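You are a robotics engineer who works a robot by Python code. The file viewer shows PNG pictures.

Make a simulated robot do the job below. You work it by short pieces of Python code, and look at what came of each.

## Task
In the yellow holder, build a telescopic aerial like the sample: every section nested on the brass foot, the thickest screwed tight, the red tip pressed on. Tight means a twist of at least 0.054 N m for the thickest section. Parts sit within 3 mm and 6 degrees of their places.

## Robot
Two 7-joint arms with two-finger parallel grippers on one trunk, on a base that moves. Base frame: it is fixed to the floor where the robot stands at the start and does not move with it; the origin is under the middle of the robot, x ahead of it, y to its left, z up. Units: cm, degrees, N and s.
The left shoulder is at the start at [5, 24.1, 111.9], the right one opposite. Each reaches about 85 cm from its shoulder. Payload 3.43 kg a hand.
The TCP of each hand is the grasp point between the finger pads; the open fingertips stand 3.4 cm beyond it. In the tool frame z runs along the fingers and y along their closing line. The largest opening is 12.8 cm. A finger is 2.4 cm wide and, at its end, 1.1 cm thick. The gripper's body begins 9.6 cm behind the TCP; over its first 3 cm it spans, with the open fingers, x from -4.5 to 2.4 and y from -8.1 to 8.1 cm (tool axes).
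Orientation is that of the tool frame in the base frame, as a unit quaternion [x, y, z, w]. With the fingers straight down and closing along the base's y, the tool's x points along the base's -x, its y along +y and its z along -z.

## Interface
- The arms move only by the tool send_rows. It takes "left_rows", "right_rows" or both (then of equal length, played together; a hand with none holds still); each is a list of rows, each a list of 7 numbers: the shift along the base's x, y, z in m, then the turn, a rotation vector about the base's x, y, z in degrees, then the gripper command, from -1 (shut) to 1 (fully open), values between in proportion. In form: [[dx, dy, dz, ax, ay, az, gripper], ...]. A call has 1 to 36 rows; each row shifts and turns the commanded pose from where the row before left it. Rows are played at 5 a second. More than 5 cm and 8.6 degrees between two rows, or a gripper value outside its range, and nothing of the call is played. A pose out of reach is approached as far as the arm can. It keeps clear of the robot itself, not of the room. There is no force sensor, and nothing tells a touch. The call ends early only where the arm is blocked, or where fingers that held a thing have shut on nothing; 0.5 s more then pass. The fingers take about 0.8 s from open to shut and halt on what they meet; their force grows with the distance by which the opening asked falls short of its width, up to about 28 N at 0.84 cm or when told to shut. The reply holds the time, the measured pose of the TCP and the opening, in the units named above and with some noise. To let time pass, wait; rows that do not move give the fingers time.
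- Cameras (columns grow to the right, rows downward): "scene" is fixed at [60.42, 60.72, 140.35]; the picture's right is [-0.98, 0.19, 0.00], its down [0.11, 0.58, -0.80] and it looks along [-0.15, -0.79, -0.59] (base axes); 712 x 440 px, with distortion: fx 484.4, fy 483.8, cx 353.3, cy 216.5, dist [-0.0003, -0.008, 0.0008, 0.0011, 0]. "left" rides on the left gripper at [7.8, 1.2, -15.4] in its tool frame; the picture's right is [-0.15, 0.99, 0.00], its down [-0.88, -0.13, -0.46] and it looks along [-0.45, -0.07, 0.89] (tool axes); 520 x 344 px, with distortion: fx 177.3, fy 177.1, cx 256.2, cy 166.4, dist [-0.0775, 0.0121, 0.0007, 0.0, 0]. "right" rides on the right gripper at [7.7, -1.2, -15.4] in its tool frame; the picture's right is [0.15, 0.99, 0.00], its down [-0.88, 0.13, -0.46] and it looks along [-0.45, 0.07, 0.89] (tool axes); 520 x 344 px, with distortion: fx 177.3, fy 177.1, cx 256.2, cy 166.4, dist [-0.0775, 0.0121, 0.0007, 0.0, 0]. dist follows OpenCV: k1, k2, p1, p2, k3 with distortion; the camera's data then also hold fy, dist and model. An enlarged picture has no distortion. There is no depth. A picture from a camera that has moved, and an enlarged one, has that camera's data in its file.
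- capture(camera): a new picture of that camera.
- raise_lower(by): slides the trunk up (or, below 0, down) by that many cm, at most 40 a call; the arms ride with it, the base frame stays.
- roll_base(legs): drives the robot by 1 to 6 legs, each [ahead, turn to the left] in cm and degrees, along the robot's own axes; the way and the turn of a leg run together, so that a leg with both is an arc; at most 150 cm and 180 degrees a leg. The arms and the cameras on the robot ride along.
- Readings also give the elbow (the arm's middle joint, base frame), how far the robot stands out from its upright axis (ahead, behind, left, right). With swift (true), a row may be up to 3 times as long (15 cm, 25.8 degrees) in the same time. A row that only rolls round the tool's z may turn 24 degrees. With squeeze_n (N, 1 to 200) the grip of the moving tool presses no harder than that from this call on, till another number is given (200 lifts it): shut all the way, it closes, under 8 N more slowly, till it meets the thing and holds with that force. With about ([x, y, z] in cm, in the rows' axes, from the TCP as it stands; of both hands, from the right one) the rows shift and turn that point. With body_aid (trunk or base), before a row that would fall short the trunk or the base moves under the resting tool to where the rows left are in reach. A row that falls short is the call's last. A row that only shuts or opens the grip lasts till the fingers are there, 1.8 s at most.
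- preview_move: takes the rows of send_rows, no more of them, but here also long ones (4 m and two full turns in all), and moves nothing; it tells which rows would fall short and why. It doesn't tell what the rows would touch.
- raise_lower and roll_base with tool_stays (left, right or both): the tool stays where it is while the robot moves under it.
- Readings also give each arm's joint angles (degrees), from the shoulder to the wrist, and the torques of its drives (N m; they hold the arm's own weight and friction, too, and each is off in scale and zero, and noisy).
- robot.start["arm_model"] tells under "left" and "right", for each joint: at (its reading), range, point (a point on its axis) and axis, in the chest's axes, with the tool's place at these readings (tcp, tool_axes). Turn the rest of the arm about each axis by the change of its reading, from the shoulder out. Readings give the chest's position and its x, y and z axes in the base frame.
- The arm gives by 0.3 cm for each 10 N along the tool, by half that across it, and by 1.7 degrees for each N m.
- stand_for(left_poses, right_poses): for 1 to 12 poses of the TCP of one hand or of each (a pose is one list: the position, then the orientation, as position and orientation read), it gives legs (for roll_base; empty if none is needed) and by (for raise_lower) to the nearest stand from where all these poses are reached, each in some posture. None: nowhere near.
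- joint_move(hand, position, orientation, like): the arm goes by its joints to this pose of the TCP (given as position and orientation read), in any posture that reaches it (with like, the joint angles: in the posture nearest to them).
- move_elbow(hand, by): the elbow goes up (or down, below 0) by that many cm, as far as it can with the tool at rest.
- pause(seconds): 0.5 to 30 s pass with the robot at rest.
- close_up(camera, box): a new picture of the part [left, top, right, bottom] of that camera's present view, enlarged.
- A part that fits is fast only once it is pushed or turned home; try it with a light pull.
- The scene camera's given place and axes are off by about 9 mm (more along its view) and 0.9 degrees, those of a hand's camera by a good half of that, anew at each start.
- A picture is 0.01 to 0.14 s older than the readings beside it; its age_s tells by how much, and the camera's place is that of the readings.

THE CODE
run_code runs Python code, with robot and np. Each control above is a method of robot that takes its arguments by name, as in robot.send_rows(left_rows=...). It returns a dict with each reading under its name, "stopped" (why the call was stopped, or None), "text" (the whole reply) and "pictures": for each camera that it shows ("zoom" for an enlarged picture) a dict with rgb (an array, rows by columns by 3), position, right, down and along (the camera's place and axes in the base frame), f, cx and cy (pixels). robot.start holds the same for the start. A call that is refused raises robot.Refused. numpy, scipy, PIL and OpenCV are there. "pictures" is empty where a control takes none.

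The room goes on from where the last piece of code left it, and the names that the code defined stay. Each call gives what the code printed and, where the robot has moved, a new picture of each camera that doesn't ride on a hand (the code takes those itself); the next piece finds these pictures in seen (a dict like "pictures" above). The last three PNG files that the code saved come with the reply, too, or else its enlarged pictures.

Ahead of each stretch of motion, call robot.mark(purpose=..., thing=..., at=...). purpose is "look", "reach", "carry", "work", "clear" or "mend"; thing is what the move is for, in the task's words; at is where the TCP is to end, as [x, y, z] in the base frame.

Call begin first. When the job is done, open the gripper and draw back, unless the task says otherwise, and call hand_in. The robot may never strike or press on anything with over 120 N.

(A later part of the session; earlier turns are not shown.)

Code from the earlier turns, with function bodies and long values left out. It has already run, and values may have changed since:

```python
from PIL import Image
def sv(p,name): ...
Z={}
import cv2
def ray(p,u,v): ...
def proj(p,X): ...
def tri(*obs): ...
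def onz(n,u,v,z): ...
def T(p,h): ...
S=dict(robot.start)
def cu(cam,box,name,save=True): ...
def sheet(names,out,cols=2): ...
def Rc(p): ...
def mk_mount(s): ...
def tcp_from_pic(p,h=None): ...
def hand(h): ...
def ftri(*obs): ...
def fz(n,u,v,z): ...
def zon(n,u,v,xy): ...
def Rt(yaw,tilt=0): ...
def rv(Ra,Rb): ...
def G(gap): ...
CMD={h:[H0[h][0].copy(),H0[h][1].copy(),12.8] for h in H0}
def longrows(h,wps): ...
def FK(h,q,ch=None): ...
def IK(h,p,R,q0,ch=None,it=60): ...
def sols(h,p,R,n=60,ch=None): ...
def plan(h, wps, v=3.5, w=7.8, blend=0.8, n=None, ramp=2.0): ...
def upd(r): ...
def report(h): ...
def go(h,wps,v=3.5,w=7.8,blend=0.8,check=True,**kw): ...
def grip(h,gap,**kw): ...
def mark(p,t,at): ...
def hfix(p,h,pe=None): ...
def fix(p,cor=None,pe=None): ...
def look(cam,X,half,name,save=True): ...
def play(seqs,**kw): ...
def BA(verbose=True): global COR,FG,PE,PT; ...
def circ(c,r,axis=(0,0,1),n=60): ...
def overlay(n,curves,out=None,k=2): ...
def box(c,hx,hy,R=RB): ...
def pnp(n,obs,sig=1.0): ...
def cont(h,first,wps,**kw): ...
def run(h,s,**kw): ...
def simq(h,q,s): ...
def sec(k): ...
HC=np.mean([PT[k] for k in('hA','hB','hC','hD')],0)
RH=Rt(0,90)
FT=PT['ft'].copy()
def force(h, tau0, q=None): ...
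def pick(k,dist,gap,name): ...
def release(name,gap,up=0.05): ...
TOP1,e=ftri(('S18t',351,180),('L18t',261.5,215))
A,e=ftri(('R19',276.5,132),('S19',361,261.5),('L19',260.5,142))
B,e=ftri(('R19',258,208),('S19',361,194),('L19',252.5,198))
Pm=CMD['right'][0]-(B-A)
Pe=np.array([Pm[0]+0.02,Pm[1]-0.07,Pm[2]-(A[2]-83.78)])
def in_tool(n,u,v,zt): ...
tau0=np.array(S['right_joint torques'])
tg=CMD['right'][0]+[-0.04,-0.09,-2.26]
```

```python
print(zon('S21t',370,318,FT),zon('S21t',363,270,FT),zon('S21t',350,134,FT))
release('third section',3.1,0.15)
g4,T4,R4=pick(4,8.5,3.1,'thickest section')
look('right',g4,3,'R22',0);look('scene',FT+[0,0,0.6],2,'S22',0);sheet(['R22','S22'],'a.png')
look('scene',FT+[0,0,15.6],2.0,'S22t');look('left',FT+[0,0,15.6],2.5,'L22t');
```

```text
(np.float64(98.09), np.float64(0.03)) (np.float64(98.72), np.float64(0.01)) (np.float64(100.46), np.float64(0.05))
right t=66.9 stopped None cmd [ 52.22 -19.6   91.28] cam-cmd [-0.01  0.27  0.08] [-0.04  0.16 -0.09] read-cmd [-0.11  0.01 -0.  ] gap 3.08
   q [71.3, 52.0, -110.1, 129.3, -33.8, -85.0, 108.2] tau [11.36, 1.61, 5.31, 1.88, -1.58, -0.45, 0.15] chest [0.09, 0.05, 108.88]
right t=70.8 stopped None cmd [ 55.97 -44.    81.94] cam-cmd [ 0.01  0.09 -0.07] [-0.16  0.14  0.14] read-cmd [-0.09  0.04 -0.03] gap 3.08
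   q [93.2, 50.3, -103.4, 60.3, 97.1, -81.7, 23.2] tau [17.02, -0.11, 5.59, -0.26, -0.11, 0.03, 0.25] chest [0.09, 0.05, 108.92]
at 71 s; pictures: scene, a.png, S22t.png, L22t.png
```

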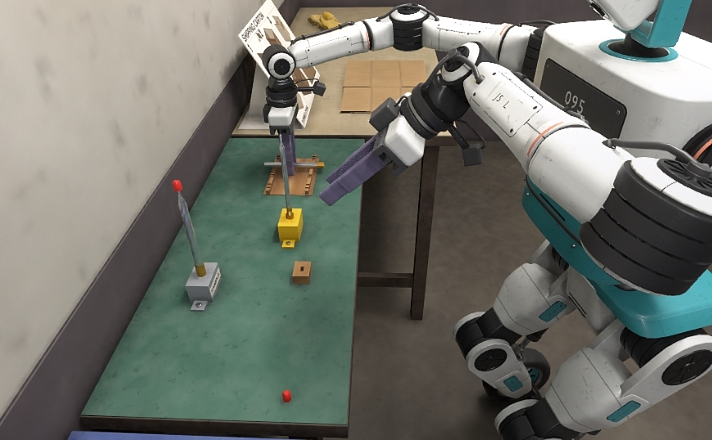

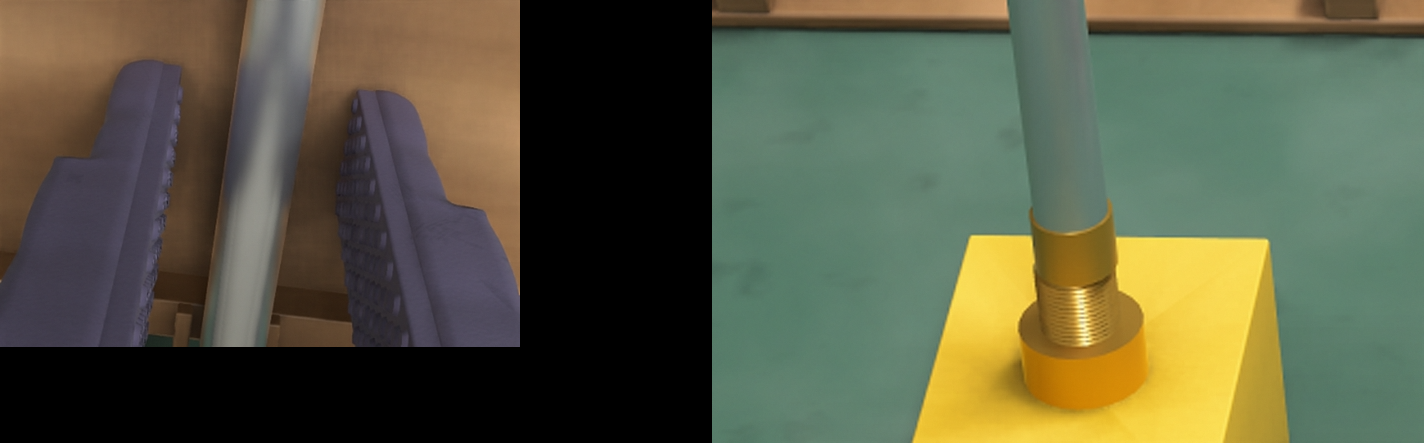

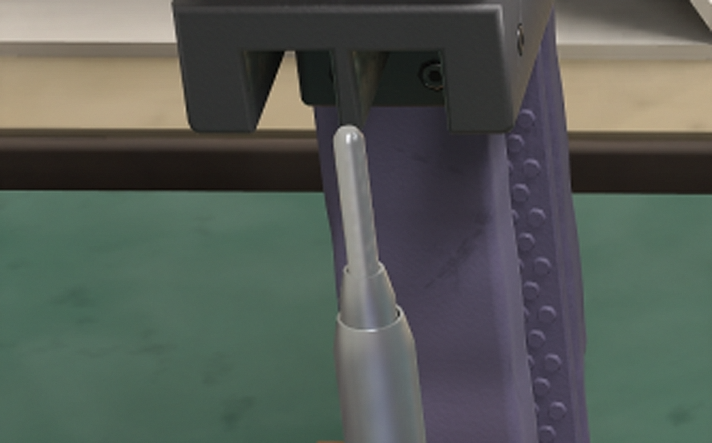

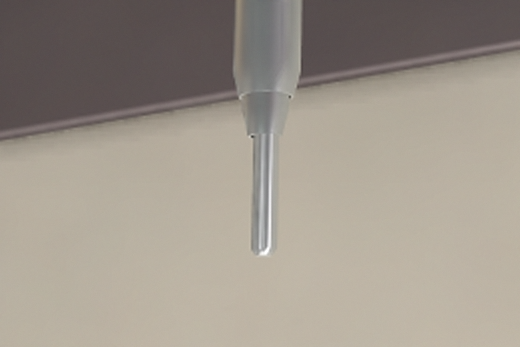

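```python
TOP1,e=ftri(('S22t',348,132),('L22t',263.5,254));print(TOP1,e,TOP1-FT)
TOP3,e=ftri(('S22t',369.5,317),('L22t',266,96));print(TOP3,e,TOP3-FT)
grip('right',0,squeeze_n=14)
E4=np.array([8.45,0,1.8])
P4=np.array([TOP3[0],TOP3[1],TOP1[2]])+[0,0.08,0.6]-RH@E4
if 1.0<S['right_finger_gap']<1.35:
    mark('carry','thickest section',FT-RH@E4)
    go('right',[(T4+[0,0,2.5],R4,0,1.5),(T4+[0,0.7,7],Rt(-13,6),0),(P4+[0,-4,1.7],Rt(0,88),0),(P4,RH,0,2.0)])
    look('right',TOP1+[0,0,-0.6],2.6,'R23');look('scene',TOP1+[0,0,-0.6],2.4,'S23');look('left',TOP1+[0,0,-0.6],2.6,'L23')
```

```text
[ 57.928 -19.463 100.576] [0.005 0.005] [-0.023  0.184 16.814]
[ 57.932 -19.488  98.187] [0.002 0.002] [-0.019  0.16  14.425]
right t=72.5 stopped None cmd [ 55.97 -44.    81.94] cam-cmd [ 0.02  0.11 -0.08] [-0.19  0.12  0.14] read-cmd [-0.09  0.06 -0.05] gap 1.16
   q [93.1, 50.3, -103.4, 60.4, 97.1, -81.7, 23.2] tau [16.54, -0.57, 5.56, -0.49, -0.11, -0.05, 0.18] chest [0.09, 0.05, 108.92]
right t=76.6 stopped None cmd [ 56.13 -19.41 109.63] cam-cmd [-0.07  0.05 -0.06] [-0.14  0.15 -0.14] read-cmd [ 0.05 -0.   -0.12] gap 1.16
   q [100.3, 54.5, -99.6, 133.3, 2.7, -78.3, 95.1] tau [13.4, -0.2, 6.82, -0.08, -1.79, -0.08, 0.17] chest [0.1, 0.04, 108.88]
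at 77 s; pictures: scene, R23.png, S23.png, L23.png
```

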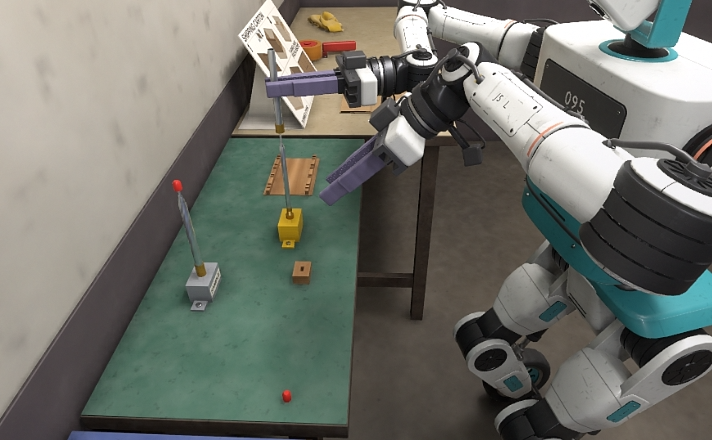

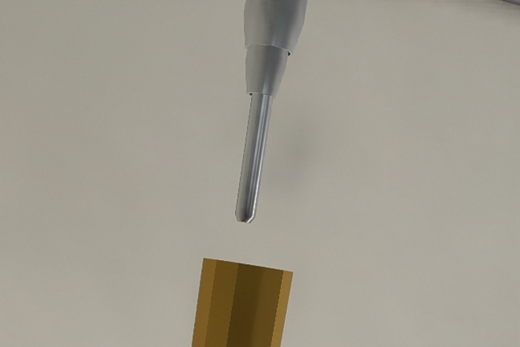

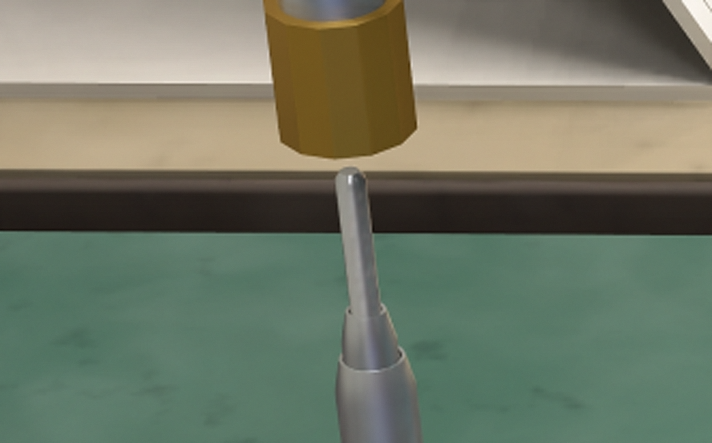

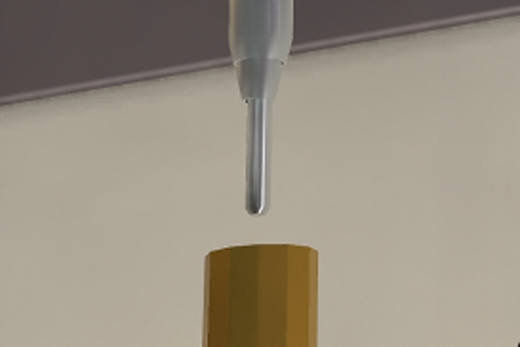

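```python
pnp('R23',[(TOP1,(244,221.5)),(TOP3,(269.5,50))])
A,e=ftri(('R23',244,221.5),('S23',350,173),('L23',257.5,213));print(A,e)
B,e=ftri(('R23',248.5,265),('S23',349,129),('L23',261.5,253));print(B,e,B-A)
print(in_tool('R23',248.5,265,1.8))
assert np.abs((B-A)[:2]).max()<0.2
Pm=CMD['right'][0]-(B-A)+(TOP3-TOP1)   # mouth at s3's top
mark('carry','thickest section',FT-RH@E4)
tau0=np.array(S['right_joint torques'])
go('right',[(Pm+[0,0,2.4],RH,0,0.5),(Pm+[0,0,0.25],RH,0,0.6)],blend=0.5)
print(force('right',tau0))
look('right',TOP3,1.8,'R24');look('scene',TOP3,2.0,'S24');look('left',TOP3,2.2,'L24');
```

```text
pnp R23 [ 0.7 -0.1 -0.4  0.1] true-cmd [-0.062  0.153 -0.08 ] [-0.13  0.15 -0.13]
[ 57.933 -19.468 100.572] [0.009 0.009 0.017]
[ 57.882 -19.289 101.212] [0.005 0.004 0.008] [-0.051  0.179  0.641]
[ 8.324 -0.012  1.8  ]
right t=78.5 stopped None cmd [ 56.19 -19.61 106.85] cam-cmd [-0.1   0.11 -0.09] [-0.03  0.09 -0.1 ] read-cmd [-0.02  0.07  0.09] gap 1.16
   q [97.3, 54.4, -102.6, 133.1, -2.9, -78.4, 98.0] tau [12.7, -0.9, 6.51, -0.06, -1.67, -0.12, 0.22] chest [0.09, 0.05, 108.9]
[-1.174 -1.079  1.05 ]
at 79 s; pictures: scene, R24.png, S24.png, L24.png
```

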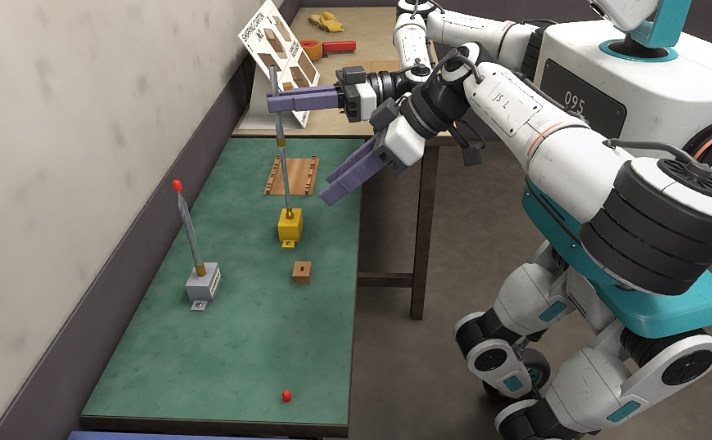

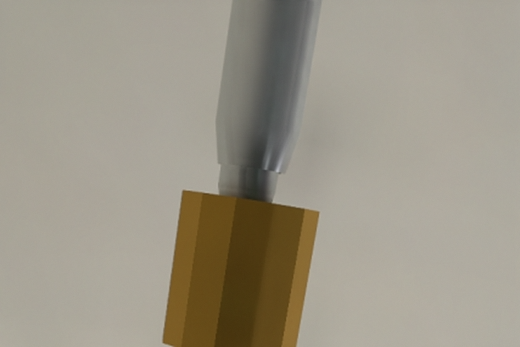

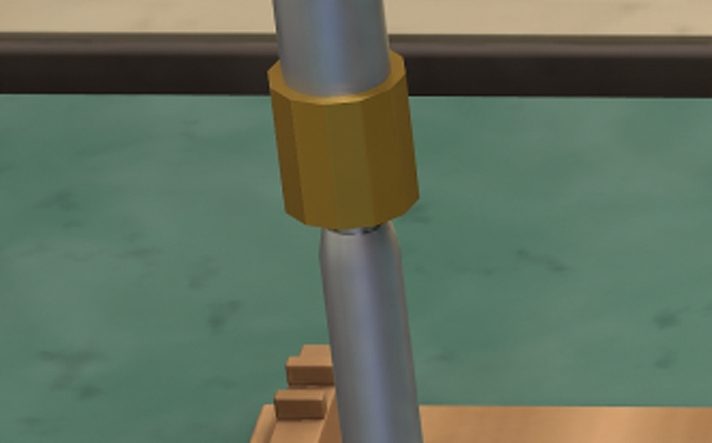

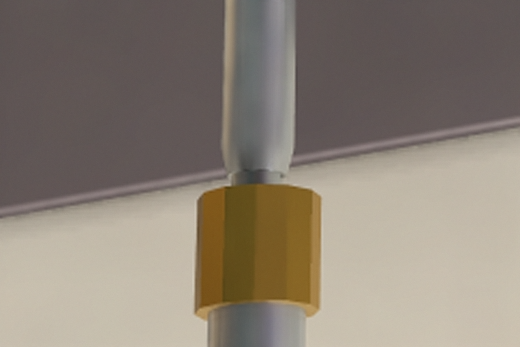

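```python
Pm=Pm+[-0.01,-0.04,0]
Pe=np.array([Pm[0]+0.02,Pm[1]-0.11,Pm[2]-(TOP3[2]-83.78)])
mark('carry','thickest section',Pe)
go('right',[(Pm+[0,0,-2.4],RH,0,0.5),(Pe+[0,0,2.4],RH,0,1.3),(Pe+[0,0,1.2],RH,0,0.6)],blend=0.6)
print(force('right',np.array([12.4,0.5,6.1,1.4,-1.6,-0.3,0.2])))
look('right',FT+[0,0,0.8],1.8,'R25');look('scene',FT+[0,0,0.6],2.0,'S25');look('scene',FT+[0,0,15.6],2.0,'S25t');
```

```text
right t=82.4 stopped None cmd [ 56.2  -19.76  93.39] cam-cmd [ 0.03 -0.05  0.04] [-0.02  0.05 -0.17] read-cmd [-0.16  0.09  0.05] gap 1.16
   q [79.8, 50.3, -112.1, 124.6, -27.0, -80.6, 110.5] tau [13.94, 1.15, 6.59, 1.5, -1.47, -0.38, 0.17] chest [0.1, 0.05, 108.9]
[ 0.492  0.95  -2.029]
at 82 s; pictures: scene, R25.png, S25.png, S25t.png
```

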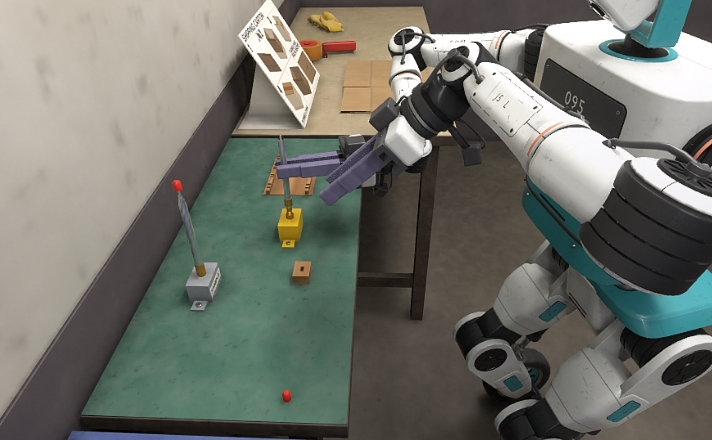

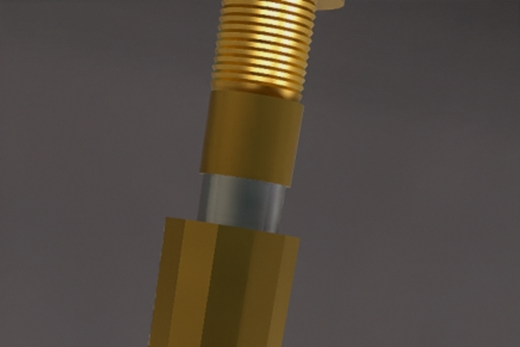

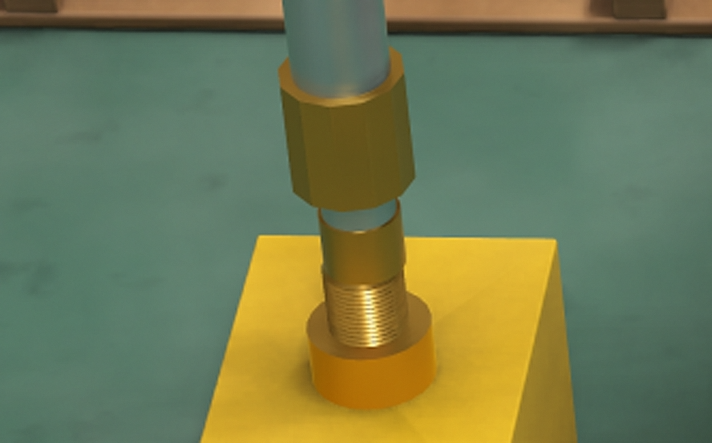

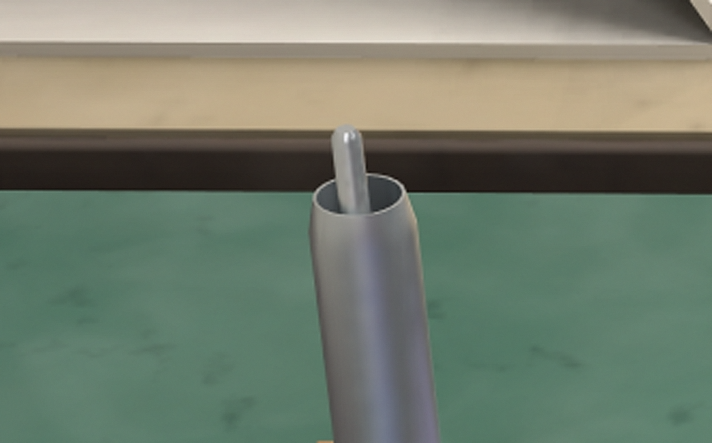

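```python
tau0=np.array([13.0,0.8,6.3,1.5,-1.6,-0.35,0.2])
tg=CMD['right'][0]+[0.02,0.09,-1.55]
mark('carry','thickest section',tg)
go('right',[(tg+[0,0,1.35],RH,0,0.2),(tg,RH,0,0.3)],blend=0.4)
print(force('right',tau0))
look('right',FT+[0,0,0],1.8,'R26');look('scene',FT+[0,0,0.6],2.0,'S26');look('scene',FT+[0,0,15.6],2.0,'S26t');
```

```text
right t=84.2 stopped None cmd [ 56.22 -19.67  91.84] cam-cmd [-0.05  0.1  -0.06] [-0.05 -0.04 -0.05] read-cmd [-0.13 -0.01 -0.09] gap 1.16
   q [78.8, 49.1, -114.0, 122.8, -29.0, -81.2, 112.6] tau [13.28, 0.54, 6.21, 1.41, -1.51, -0.42, 0.22] chest [0.1, 0.05, 108.92]
[-0.775 -0.342  0.047]
at 84 s; pictures: scene, R26.png, S26.png, S26t.png
```

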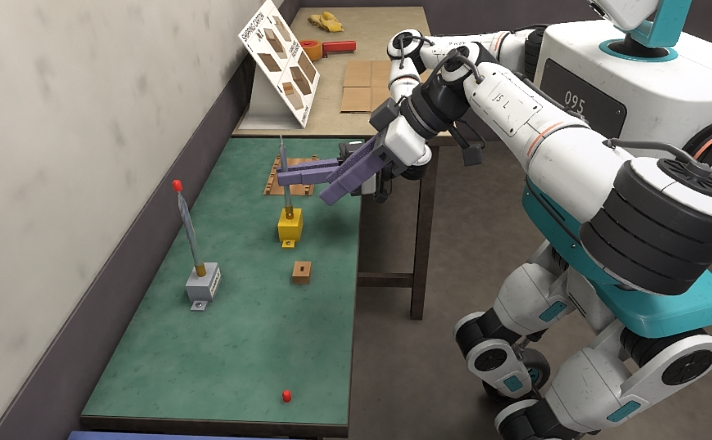

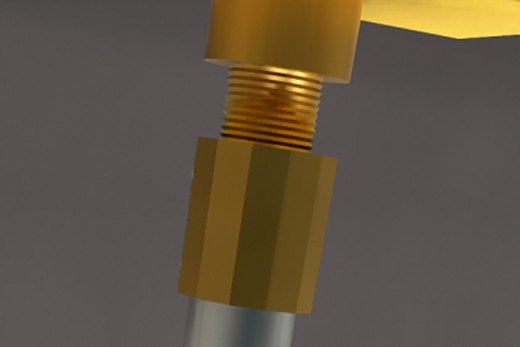

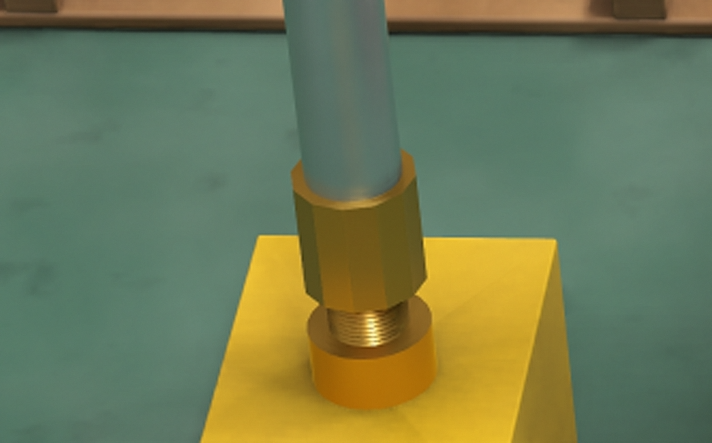

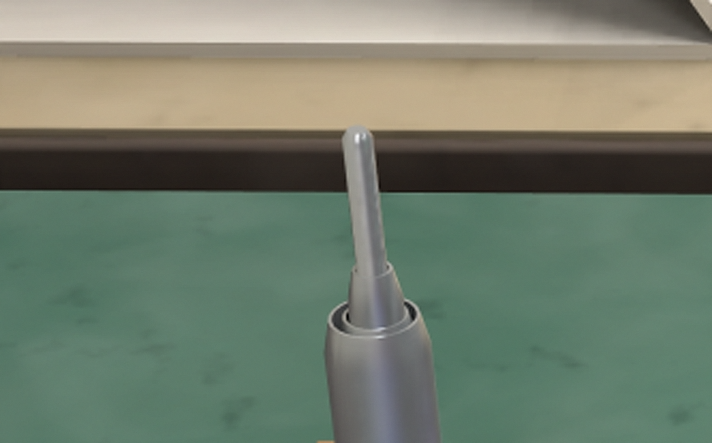

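```python
tg=CMD['right'][0]+[0.02,0,-0.4]
mark('carry','thickest section',tg)
go('right',[(tg,RH,0,0.17)],blend=0.3)
print(force('right',tau0))
look('right',FT+[0,0,0],1.8,'R27');look('scene',FT+[0,0,0.6],2.0,'S27');look('scene',FT+[0,0,15.6],2.0,'S27t');
```

```text
right t=85.1 stopped None cmd [ 56.24 -19.67  91.44] cam-cmd [-0.11  0.14  0.04] [-0.12  0.03 -0.08] read-cmd [-0.1   0.    0.02] gap 1.16
   q [78.3, 48.7, -114.0, 122.3, -29.3, -81.4, 112.7] tau [12.9, -0.08, 6.1, 1.48, -1.45, -0.32, 0.23] chest [0.1, 0.04, 108.93]
[-1.433 -1.316  0.781]
at 85 s; pictures: scene, R27.png, S27.png, S27t.png
```

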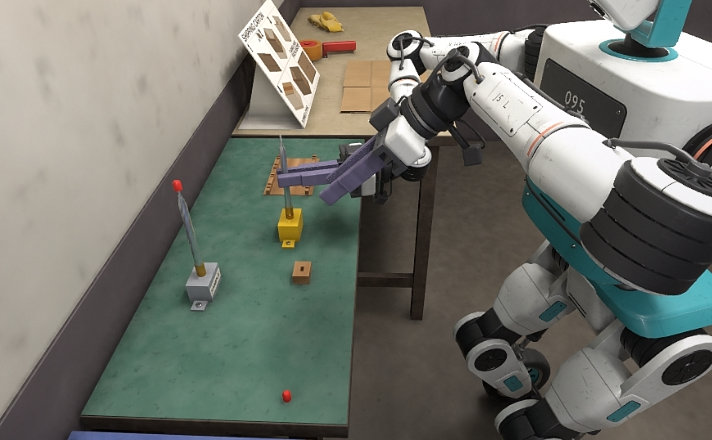

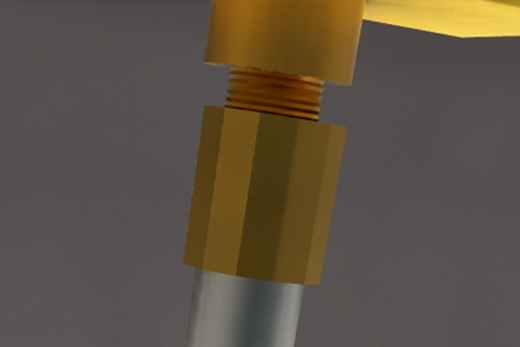

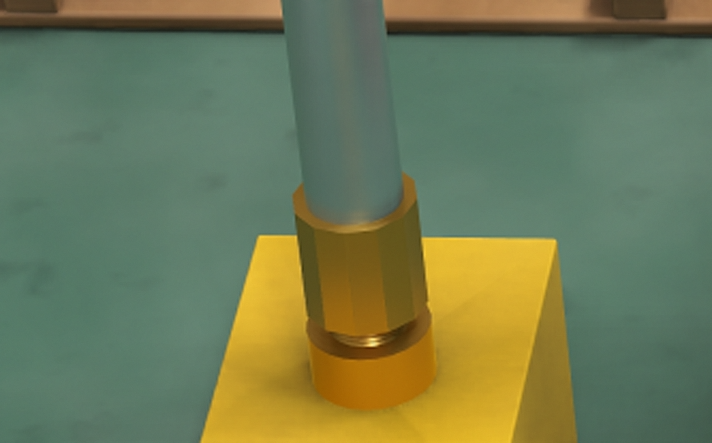

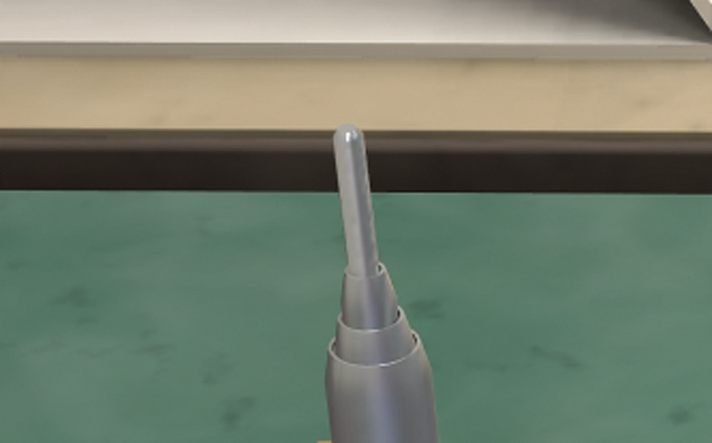

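```python
look('left',FT+[0,0,15.2],2.5,'L27t');
p0=CMD['right'][0].copy();ax0=p0+RH[:,2]*1.72
AX=np.array([57.92,-19.62])
wps=[]
for f,tl,yw in[(0.17,75,2),(0.33,60,8),(0.5,45,17),(0.67,30,30),(0.83,15,48),(1,0,72)]:
    R=Rt(yw,tl);c=ax0+(np.array([AX[0],AX[1],96.3])-ax0)*f;wps.append((c-R[:,2]*1.72,R,3.8))
s=cont('right',[(p0,RH,3.8)]*3,wps)
print(len(s),simq('right',S['right_joint angles'],s)[::3].round(0))
mark('reach','thickest section',wps[-1][0])
run('right',s)
look('right',[AX[0],AX[1],96.5],3.5,'R28');look('scene',[AX[0],AX[1],96.5],4,'S28',0);look('left',[AX[0],AX[1],96.5],4.5,'L28',0);look('scene',FT+[0,0,0.6],2.0,'S28b',0);look('left',FT+[0,0,0],2.2,'L28b',0)
sheet(['S28','L28'],'a.png');sheet(['S28b','L28b'],'b.png')
```

```text
21 [[  79.   49. -114.  122.  -29.  -81.  113.    0.]
 [  80.   50. -113.  124.  -26.  -79.  111.    0.]
 [  94.   56. -110.  128.   10.  -65.   95.    0.]
 [ 111.   56. -112.  118.   56.  -51.   62.    0.]
 [ 116.   49. -112.  100.   96.  -57.   21.    0.]
 [ 115.   39. -109.   81.  111.  -74.   -8.    0.]
 [ 113.   28. -109.   65.  113.  -88.  -30.    0.]]
right t=90.6 stopped None cmd [ 57.92 -19.62  98.02] cam-cmd [-0.23  0.18 -0.03] [-0.11  0.15  0.25] read-cmd [-0.14  0.18  0.03] gap 3.79
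   q [111.5, 24.2, -105.9, 61.3, 110.3, -93.8, -37.1] tau [18.42, -0.14, 5.54, -1.19, -0.02, 0.01, 0.23] chest [0.09, 0.05, 108.85]
at 91 s; pictures: scene, R28.png, a.png, b.png
```

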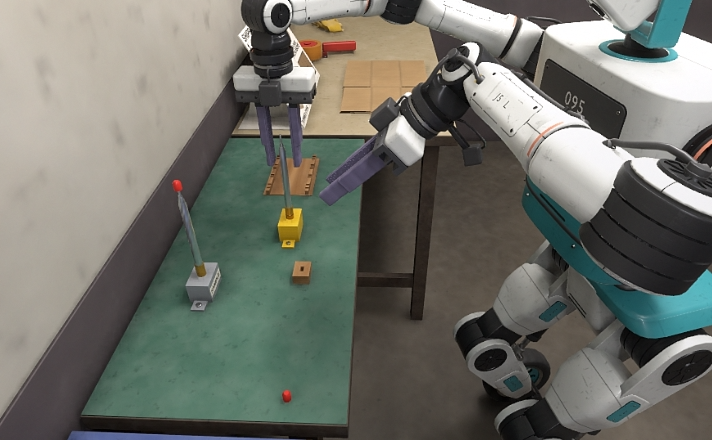

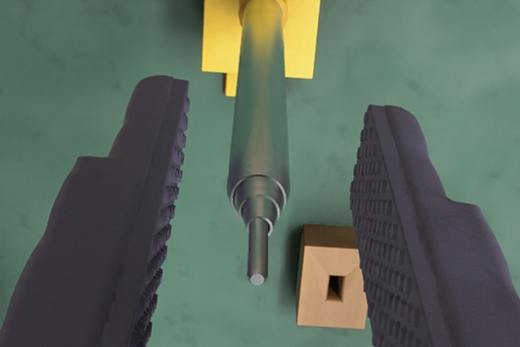

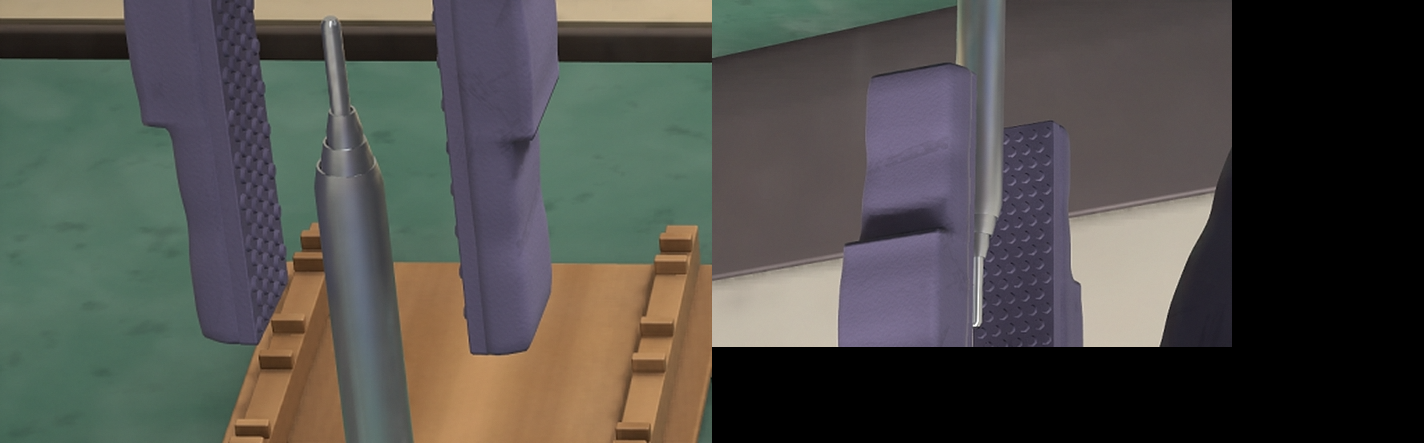

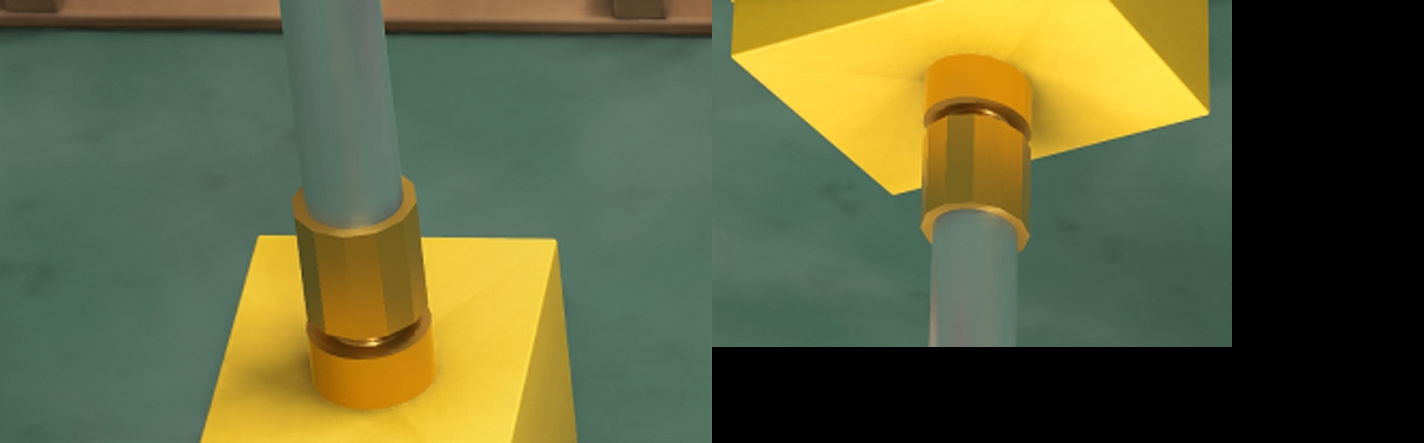

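```python
TOP1,e=ftri(('S28',331,19),('L28',264,326));print(TOP1,e)
t,R=pnp('R28',[(TOP1,(257.5,279.5)),('hC',(202,71)),('hD',(313,78)),('wC',(297,325))])
print(t,R.T@(TOP1-t))
print('s4 top',ftri(('S28',349,166),('R28',258,196)))
print('foot collar',fz('S28b',374.5,369,HC[2]),HC)
for sx in(1,-1):
  for sy in(1,-1):
    X=t+R@np.array([sx*FG[0],sy*(1.9+0.1),3.4]);print(sx,sy,proj(fix('S28'),X),proj(fix('L28'),X)+[712,0])
```

```text
[ 57.944 -19.455 100.614] [0.022 0.022]
pnp R28 [ 0.4  1.7  0.1 -1.3 -0.9 -0.7 -0.2 -1.4] true-cmd [-0.222  0.235  0.12 ] [-0.56  0.11  0.21]
[ 57.698 -19.385  98.14 ] [ 0.015 -0.258 -2.474]
s4 top (array([ 57.943, -19.57 ,  97.664]), array([0.016, 0.016]))
foot collar [ 57.948 -19.735  81.953] [ 57.966 -19.679  81.953]
1 1 [499.983 281.959] [887.709  91.952]
1 -1 [287.655 272.96 ] [974.459 137.663]
-1 1 [473.553 348.334] [972.866  76.521]
-1 -1 [256.934 338.855] [1051.5    124.229]
at 91 s; pictures: none, as the robot has not moved
```

```python
PS=np.array([58.15,-19.83,98.02]);YW=72.
mark('reach','thickest section',PS)
play({'right':[(PS,Rt(YW),2.4),(PS,Rt(YW),0)]},squeeze_n=10)
tauS=np.array(S['right_joint torques'])
def roll(yaw0,d,p0,dz,gap,step=21.):
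    n=int(np.ceil(abs(d)/step))+1;w=np.ones(n);w[0]=w[-1]=0.5;c=np.cumsum(w)/w.sum()
    return [(p0+[0,0,dz*f],Rt(yaw0+d*f),gap) for f in c]
mark('work','thickest section',PS-[0,0,0.2])
s=[(PS-[0,0,0.1],Rt(YW),0)]+roll(YW,-195,PS-[0,0,0.1],-0.08,0)
try:
    r=run('right',s)
    if r: YW-=195
except robot.Refused as ex: print('refused',ex)
print(force('right',tauS))
def nutpics(k):
    look('scene',FT+[0,0,0.6],2.0,'S%db'%k,0);look('left',FT+[0,0,0],2.2,'L%db'%k,0);sheet(['S%db'%k,'L%db'%k],'b.png')
    look('scene',[AX[0],AX[1],96.5],4,'S%d'%k,0);look('right',[AX[0],AX[1],91],4.5,'R%d'%k,0);sheet(['S%d'%k,'R%d'%k],'a.png')
nutpics(29)
```

```text
right t=93.0 stopped None cmd [ 58.15 -19.83  98.02] cam-cmd [-0.31  0.2  -0.01] [-0.07  0.19  0.24] read-cmd [-0.12  0.19 -0.07] gap 1.2
   q [111.3, 24.1, -105.8, 60.5, 110.2, -93.9, -37.7] tau [18.7, -0.67, 5.41, -1.35, -0.1, -0.04, 0.21] chest [0.09, 0.05, 108.86]
right t=95.8 stopped None cmd [ 58.15 -19.83  97.84] cam-cmd [-0.17  0.03  0.05] [ 0.04 -0.08 -0.36] read-cmd [-0.12  0.15  0.06] gap 1.19
   q [119.6, 20.8, -123.8, 60.8, 124.7, -85.9, 153.9] tau [17.26, -0.91, 3.58, -1.74, -0.03, 0.03, 0.25] chest [0.07, 0.05, 108.83]
[-1.524  0.986  3.467]
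at 96 s; pictures: scene, b.png, a.png
```

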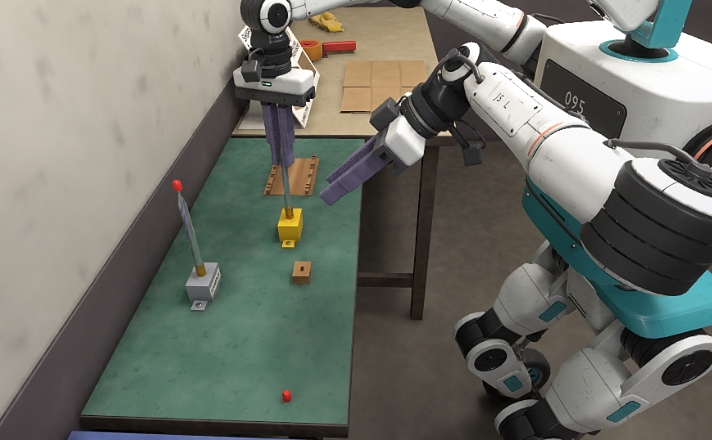

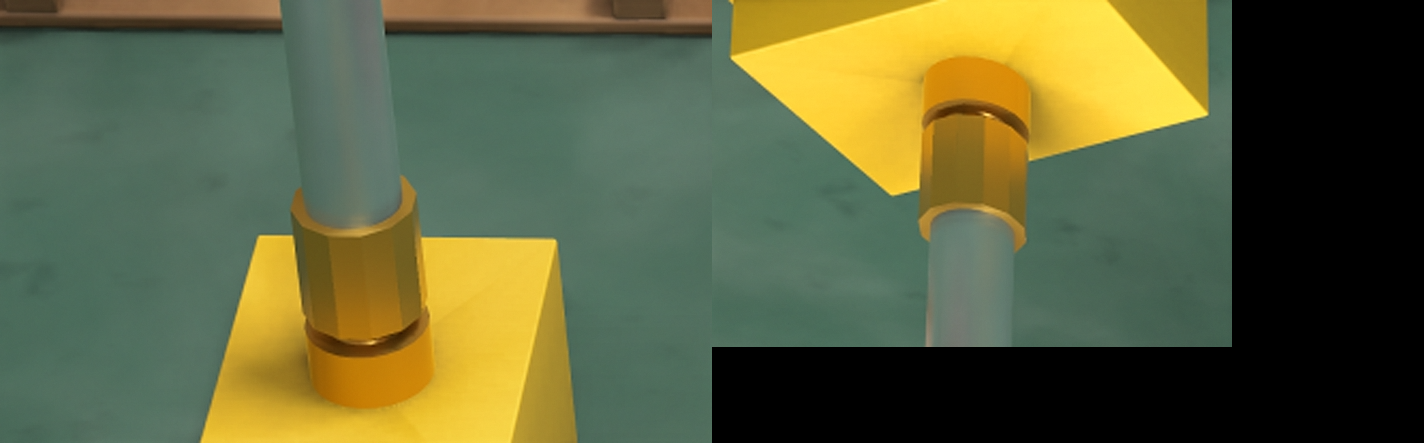

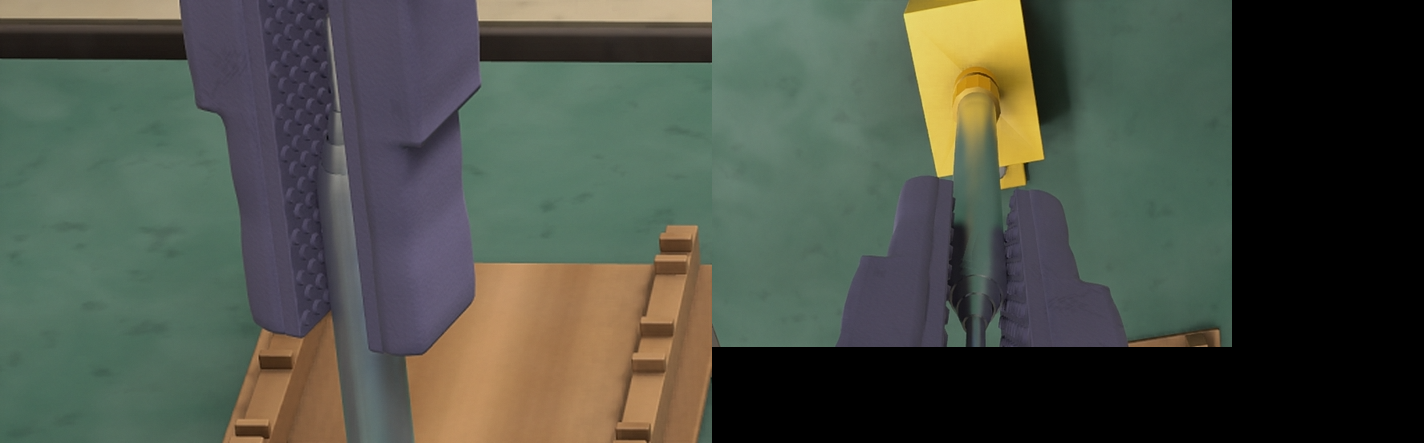

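```python
def stroke(back,fwd,sq=10,push=0.08,feed=0.09):
    global YW
    p=CMD['right'][0].copy()
    mark('reach','thickest section',PS)
    s=[(p+[0,0,0.05],Rt(YW),2.8),(p+[0,0,0.1],Rt(YW),2.8)]+roll(YW,back,p+[0,0,0.1],PS[2]-p[2]-0.1,2.8,23.5)+[(PS,Rt(YW+back),0)]
    r=run('right',s,squeeze_n=sq)
    if not r or r['stopped']: return
    YW+=back;t0=np.array(S['right_joint torques'])
    if fwd:
        mark('work','thickest section',PS-[0,0,push+feed])
        s=roll(YW,-fwd,PS-[0,0,push],-feed,0)
        r=run('right',s)
        if r: YW-=fwd
        print(force('right',t0),'dtau7',S['right_joint torques'][6]-t0[6])
stroke(315,315)
nutpics(30)
def gapprof(names):
    ims=[cv2.resize(np.asarray(Z[n]['rgb'])[270:420,290:450].astype(np.uint8),None,fx=3,fy=3,interpolation=cv2.INTER_CUBIC) for n in names]
    Image.fromarray(np.concatenate(ims,1)).save('g.png')
gapprof(['S28b','S29b','S30b'])
```

```text
right t=101.5 stopped None cmd [ 58.15 -19.83  98.02] cam-cmd [-0.12 -0.02 -0.11] [0.24 0.01 0.31] read-cmd [-0.09  0.08 -0.03] gap 1.19
   q [106.2, 25.2, -95.6, 60.7, 102.3, -98.3, -156.5] tau [18.87, -0.34, 5.63, -0.67, -0.05, -0.01, 0.21] chest [0.02, 0.1, 109.11]
right t=105.4 stopped None cmd [ 58.15 -19.83  97.85] cam-cmd [-0.12  0.05  0.06] [ 0.04 -0.14 -0.33] read-cmd [-0.17  0.2   0.16] gap 1.17
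   q [119.7, 20.9, -124.0, 61.2, 124.8, -85.6, 153.9] tau [17.34, -0.48, 3.66, -1.73, 0.05, 0.02, 0.27] chest [-0.0, 0.11, 109.08]
[-2.524  1.362  3.658] dtau7 0.060000000000000026
at 105 s; pictures: scene, b.png, a.png, g.png
```

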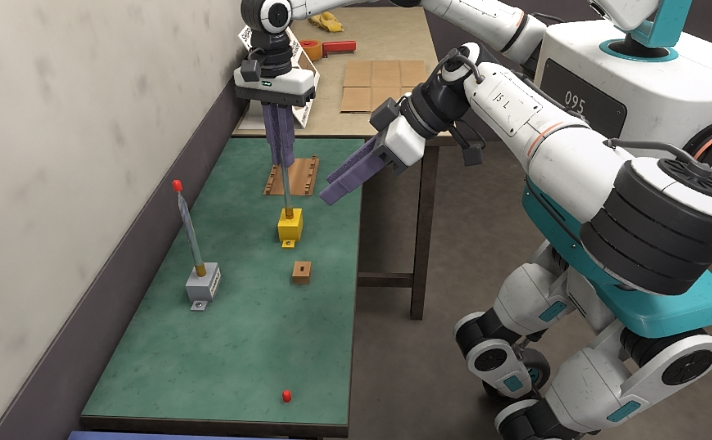

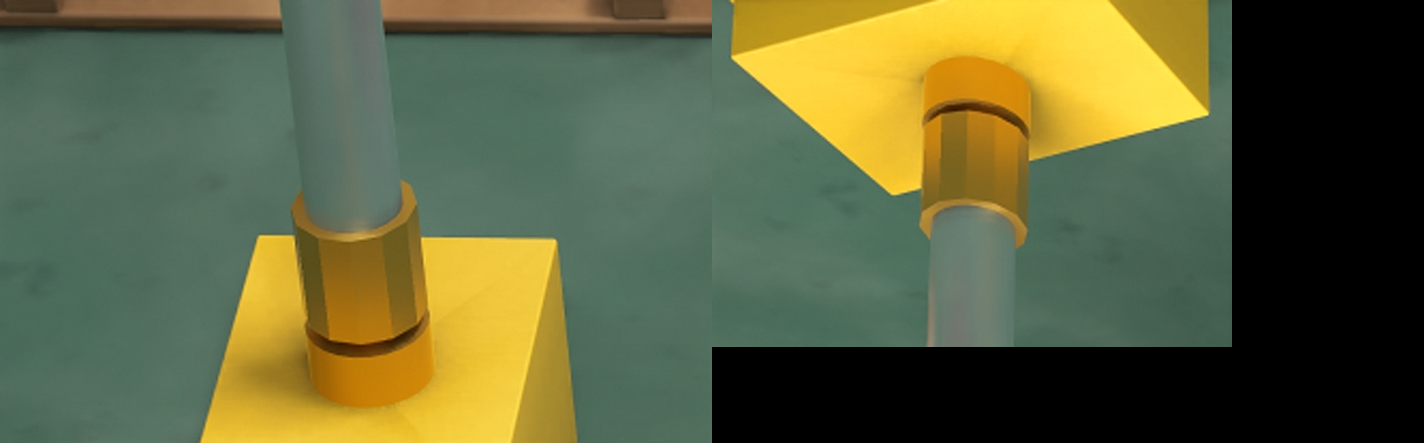

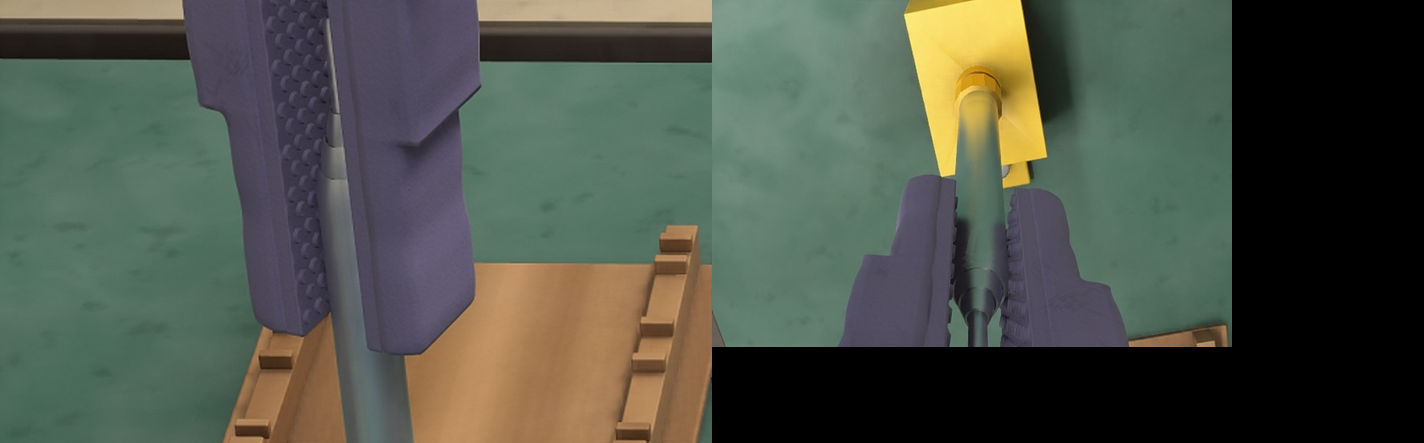

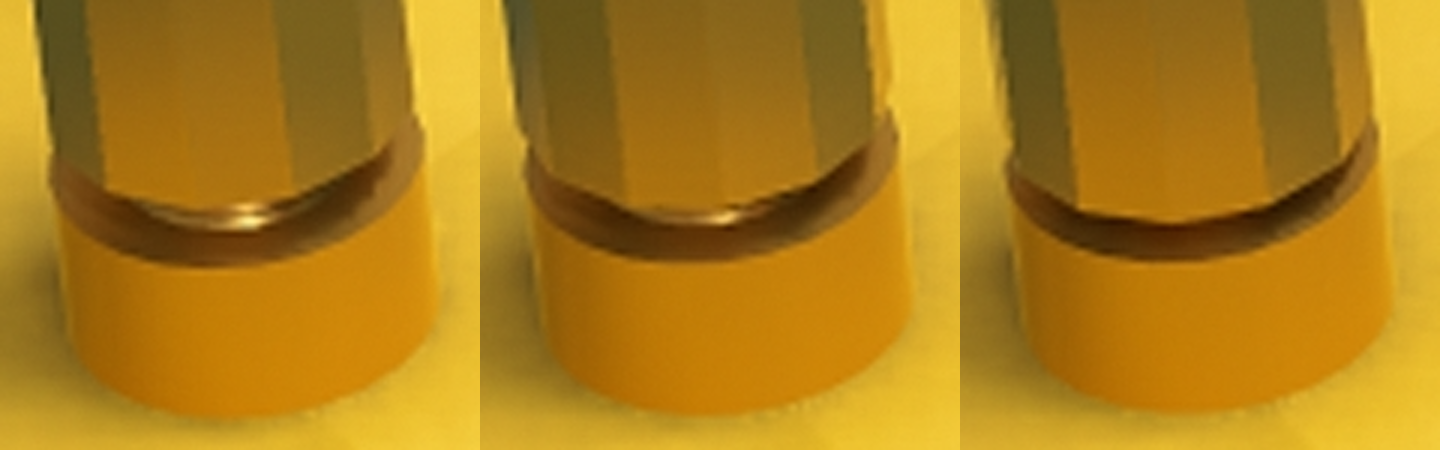

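```python
stroke(320,326,feed=0.07,push=0.06)
look('scene',FT+[0,0,0.6],2.0,'S31b',0)
if not S['stopped']:
    stroke(326,326,feed=0.07,push=0.06)
nutpics(32)
gapprof(['S30b','S31b','S32b'])
```

```text
right t=111.2 stopped None cmd [ 58.15 -19.83  98.02] cam-cmd [-0.01  0.02 -0.13] [ 0.01 -0.07  0.06] read-cmd [-0.03  0.01 -0.12] gap 1.2
   q [106.3, 25.1, -95.8, 60.6, 102.3, -98.2, -161.3] tau [18.84, -0.03, 5.54, -0.85, -0.09, -0.03, 0.2] chest [0.02, -0.02, 108.91]
right t=115.1 stopped None cmd [ 58.15 -19.83  97.89] cam-cmd [-0.04  0.07  0.04] [ 0.05 -0.15 -0.04] read-cmd [-0.05  0.04 -0.04] gap 1.17
   q [118.9, 21.0, -122.6, 60.8, 123.6, -86.3, 160.0] tau [19.1, -0.3, 5.04, -2.13, -0.31, 0.06, 0.17] chest [0.02, -0.09, 108.95]
[-2.466  0.508  0.117] dtau7 -0.03
right t=120.7 stopped None cmd [ 58.15 -19.83  98.02] cam-cmd [ 0.01  0.07 -0.13] [-0.07 -0.1   0.32] read-cmd [-0.07  0.    0.03] gap 1.17
   q [106.7, 25.0, -96.5, 60.5, 102.8, -98.0, -161.6] tau [18.81, -0.34, 5.49, -0.9, -0.13, -0.02, 0.18] chest [0.01, -0.1, 108.93]
right t=124.5 stopped None cmd [ 58.15 -19.83  97.89] cam-cmd [-0.13  0.13  0.01] [-0.02  0.11 -0.08] read-cmd [-0.07  0.09  0.07] gap 1.17
   q [118.9, 21.0, -122.4, 60.5, 123.6, -86.7, 159.9] tau [19.2, -1.17, 4.63, -2.2, 0.11, -0.01, 0.25] chest [0.04, -0.02, 108.87]
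[-1.96   0.074  0.051] dtau7 0.07
at 124 s; pictures: scene, b.png, a.png, g.png
```

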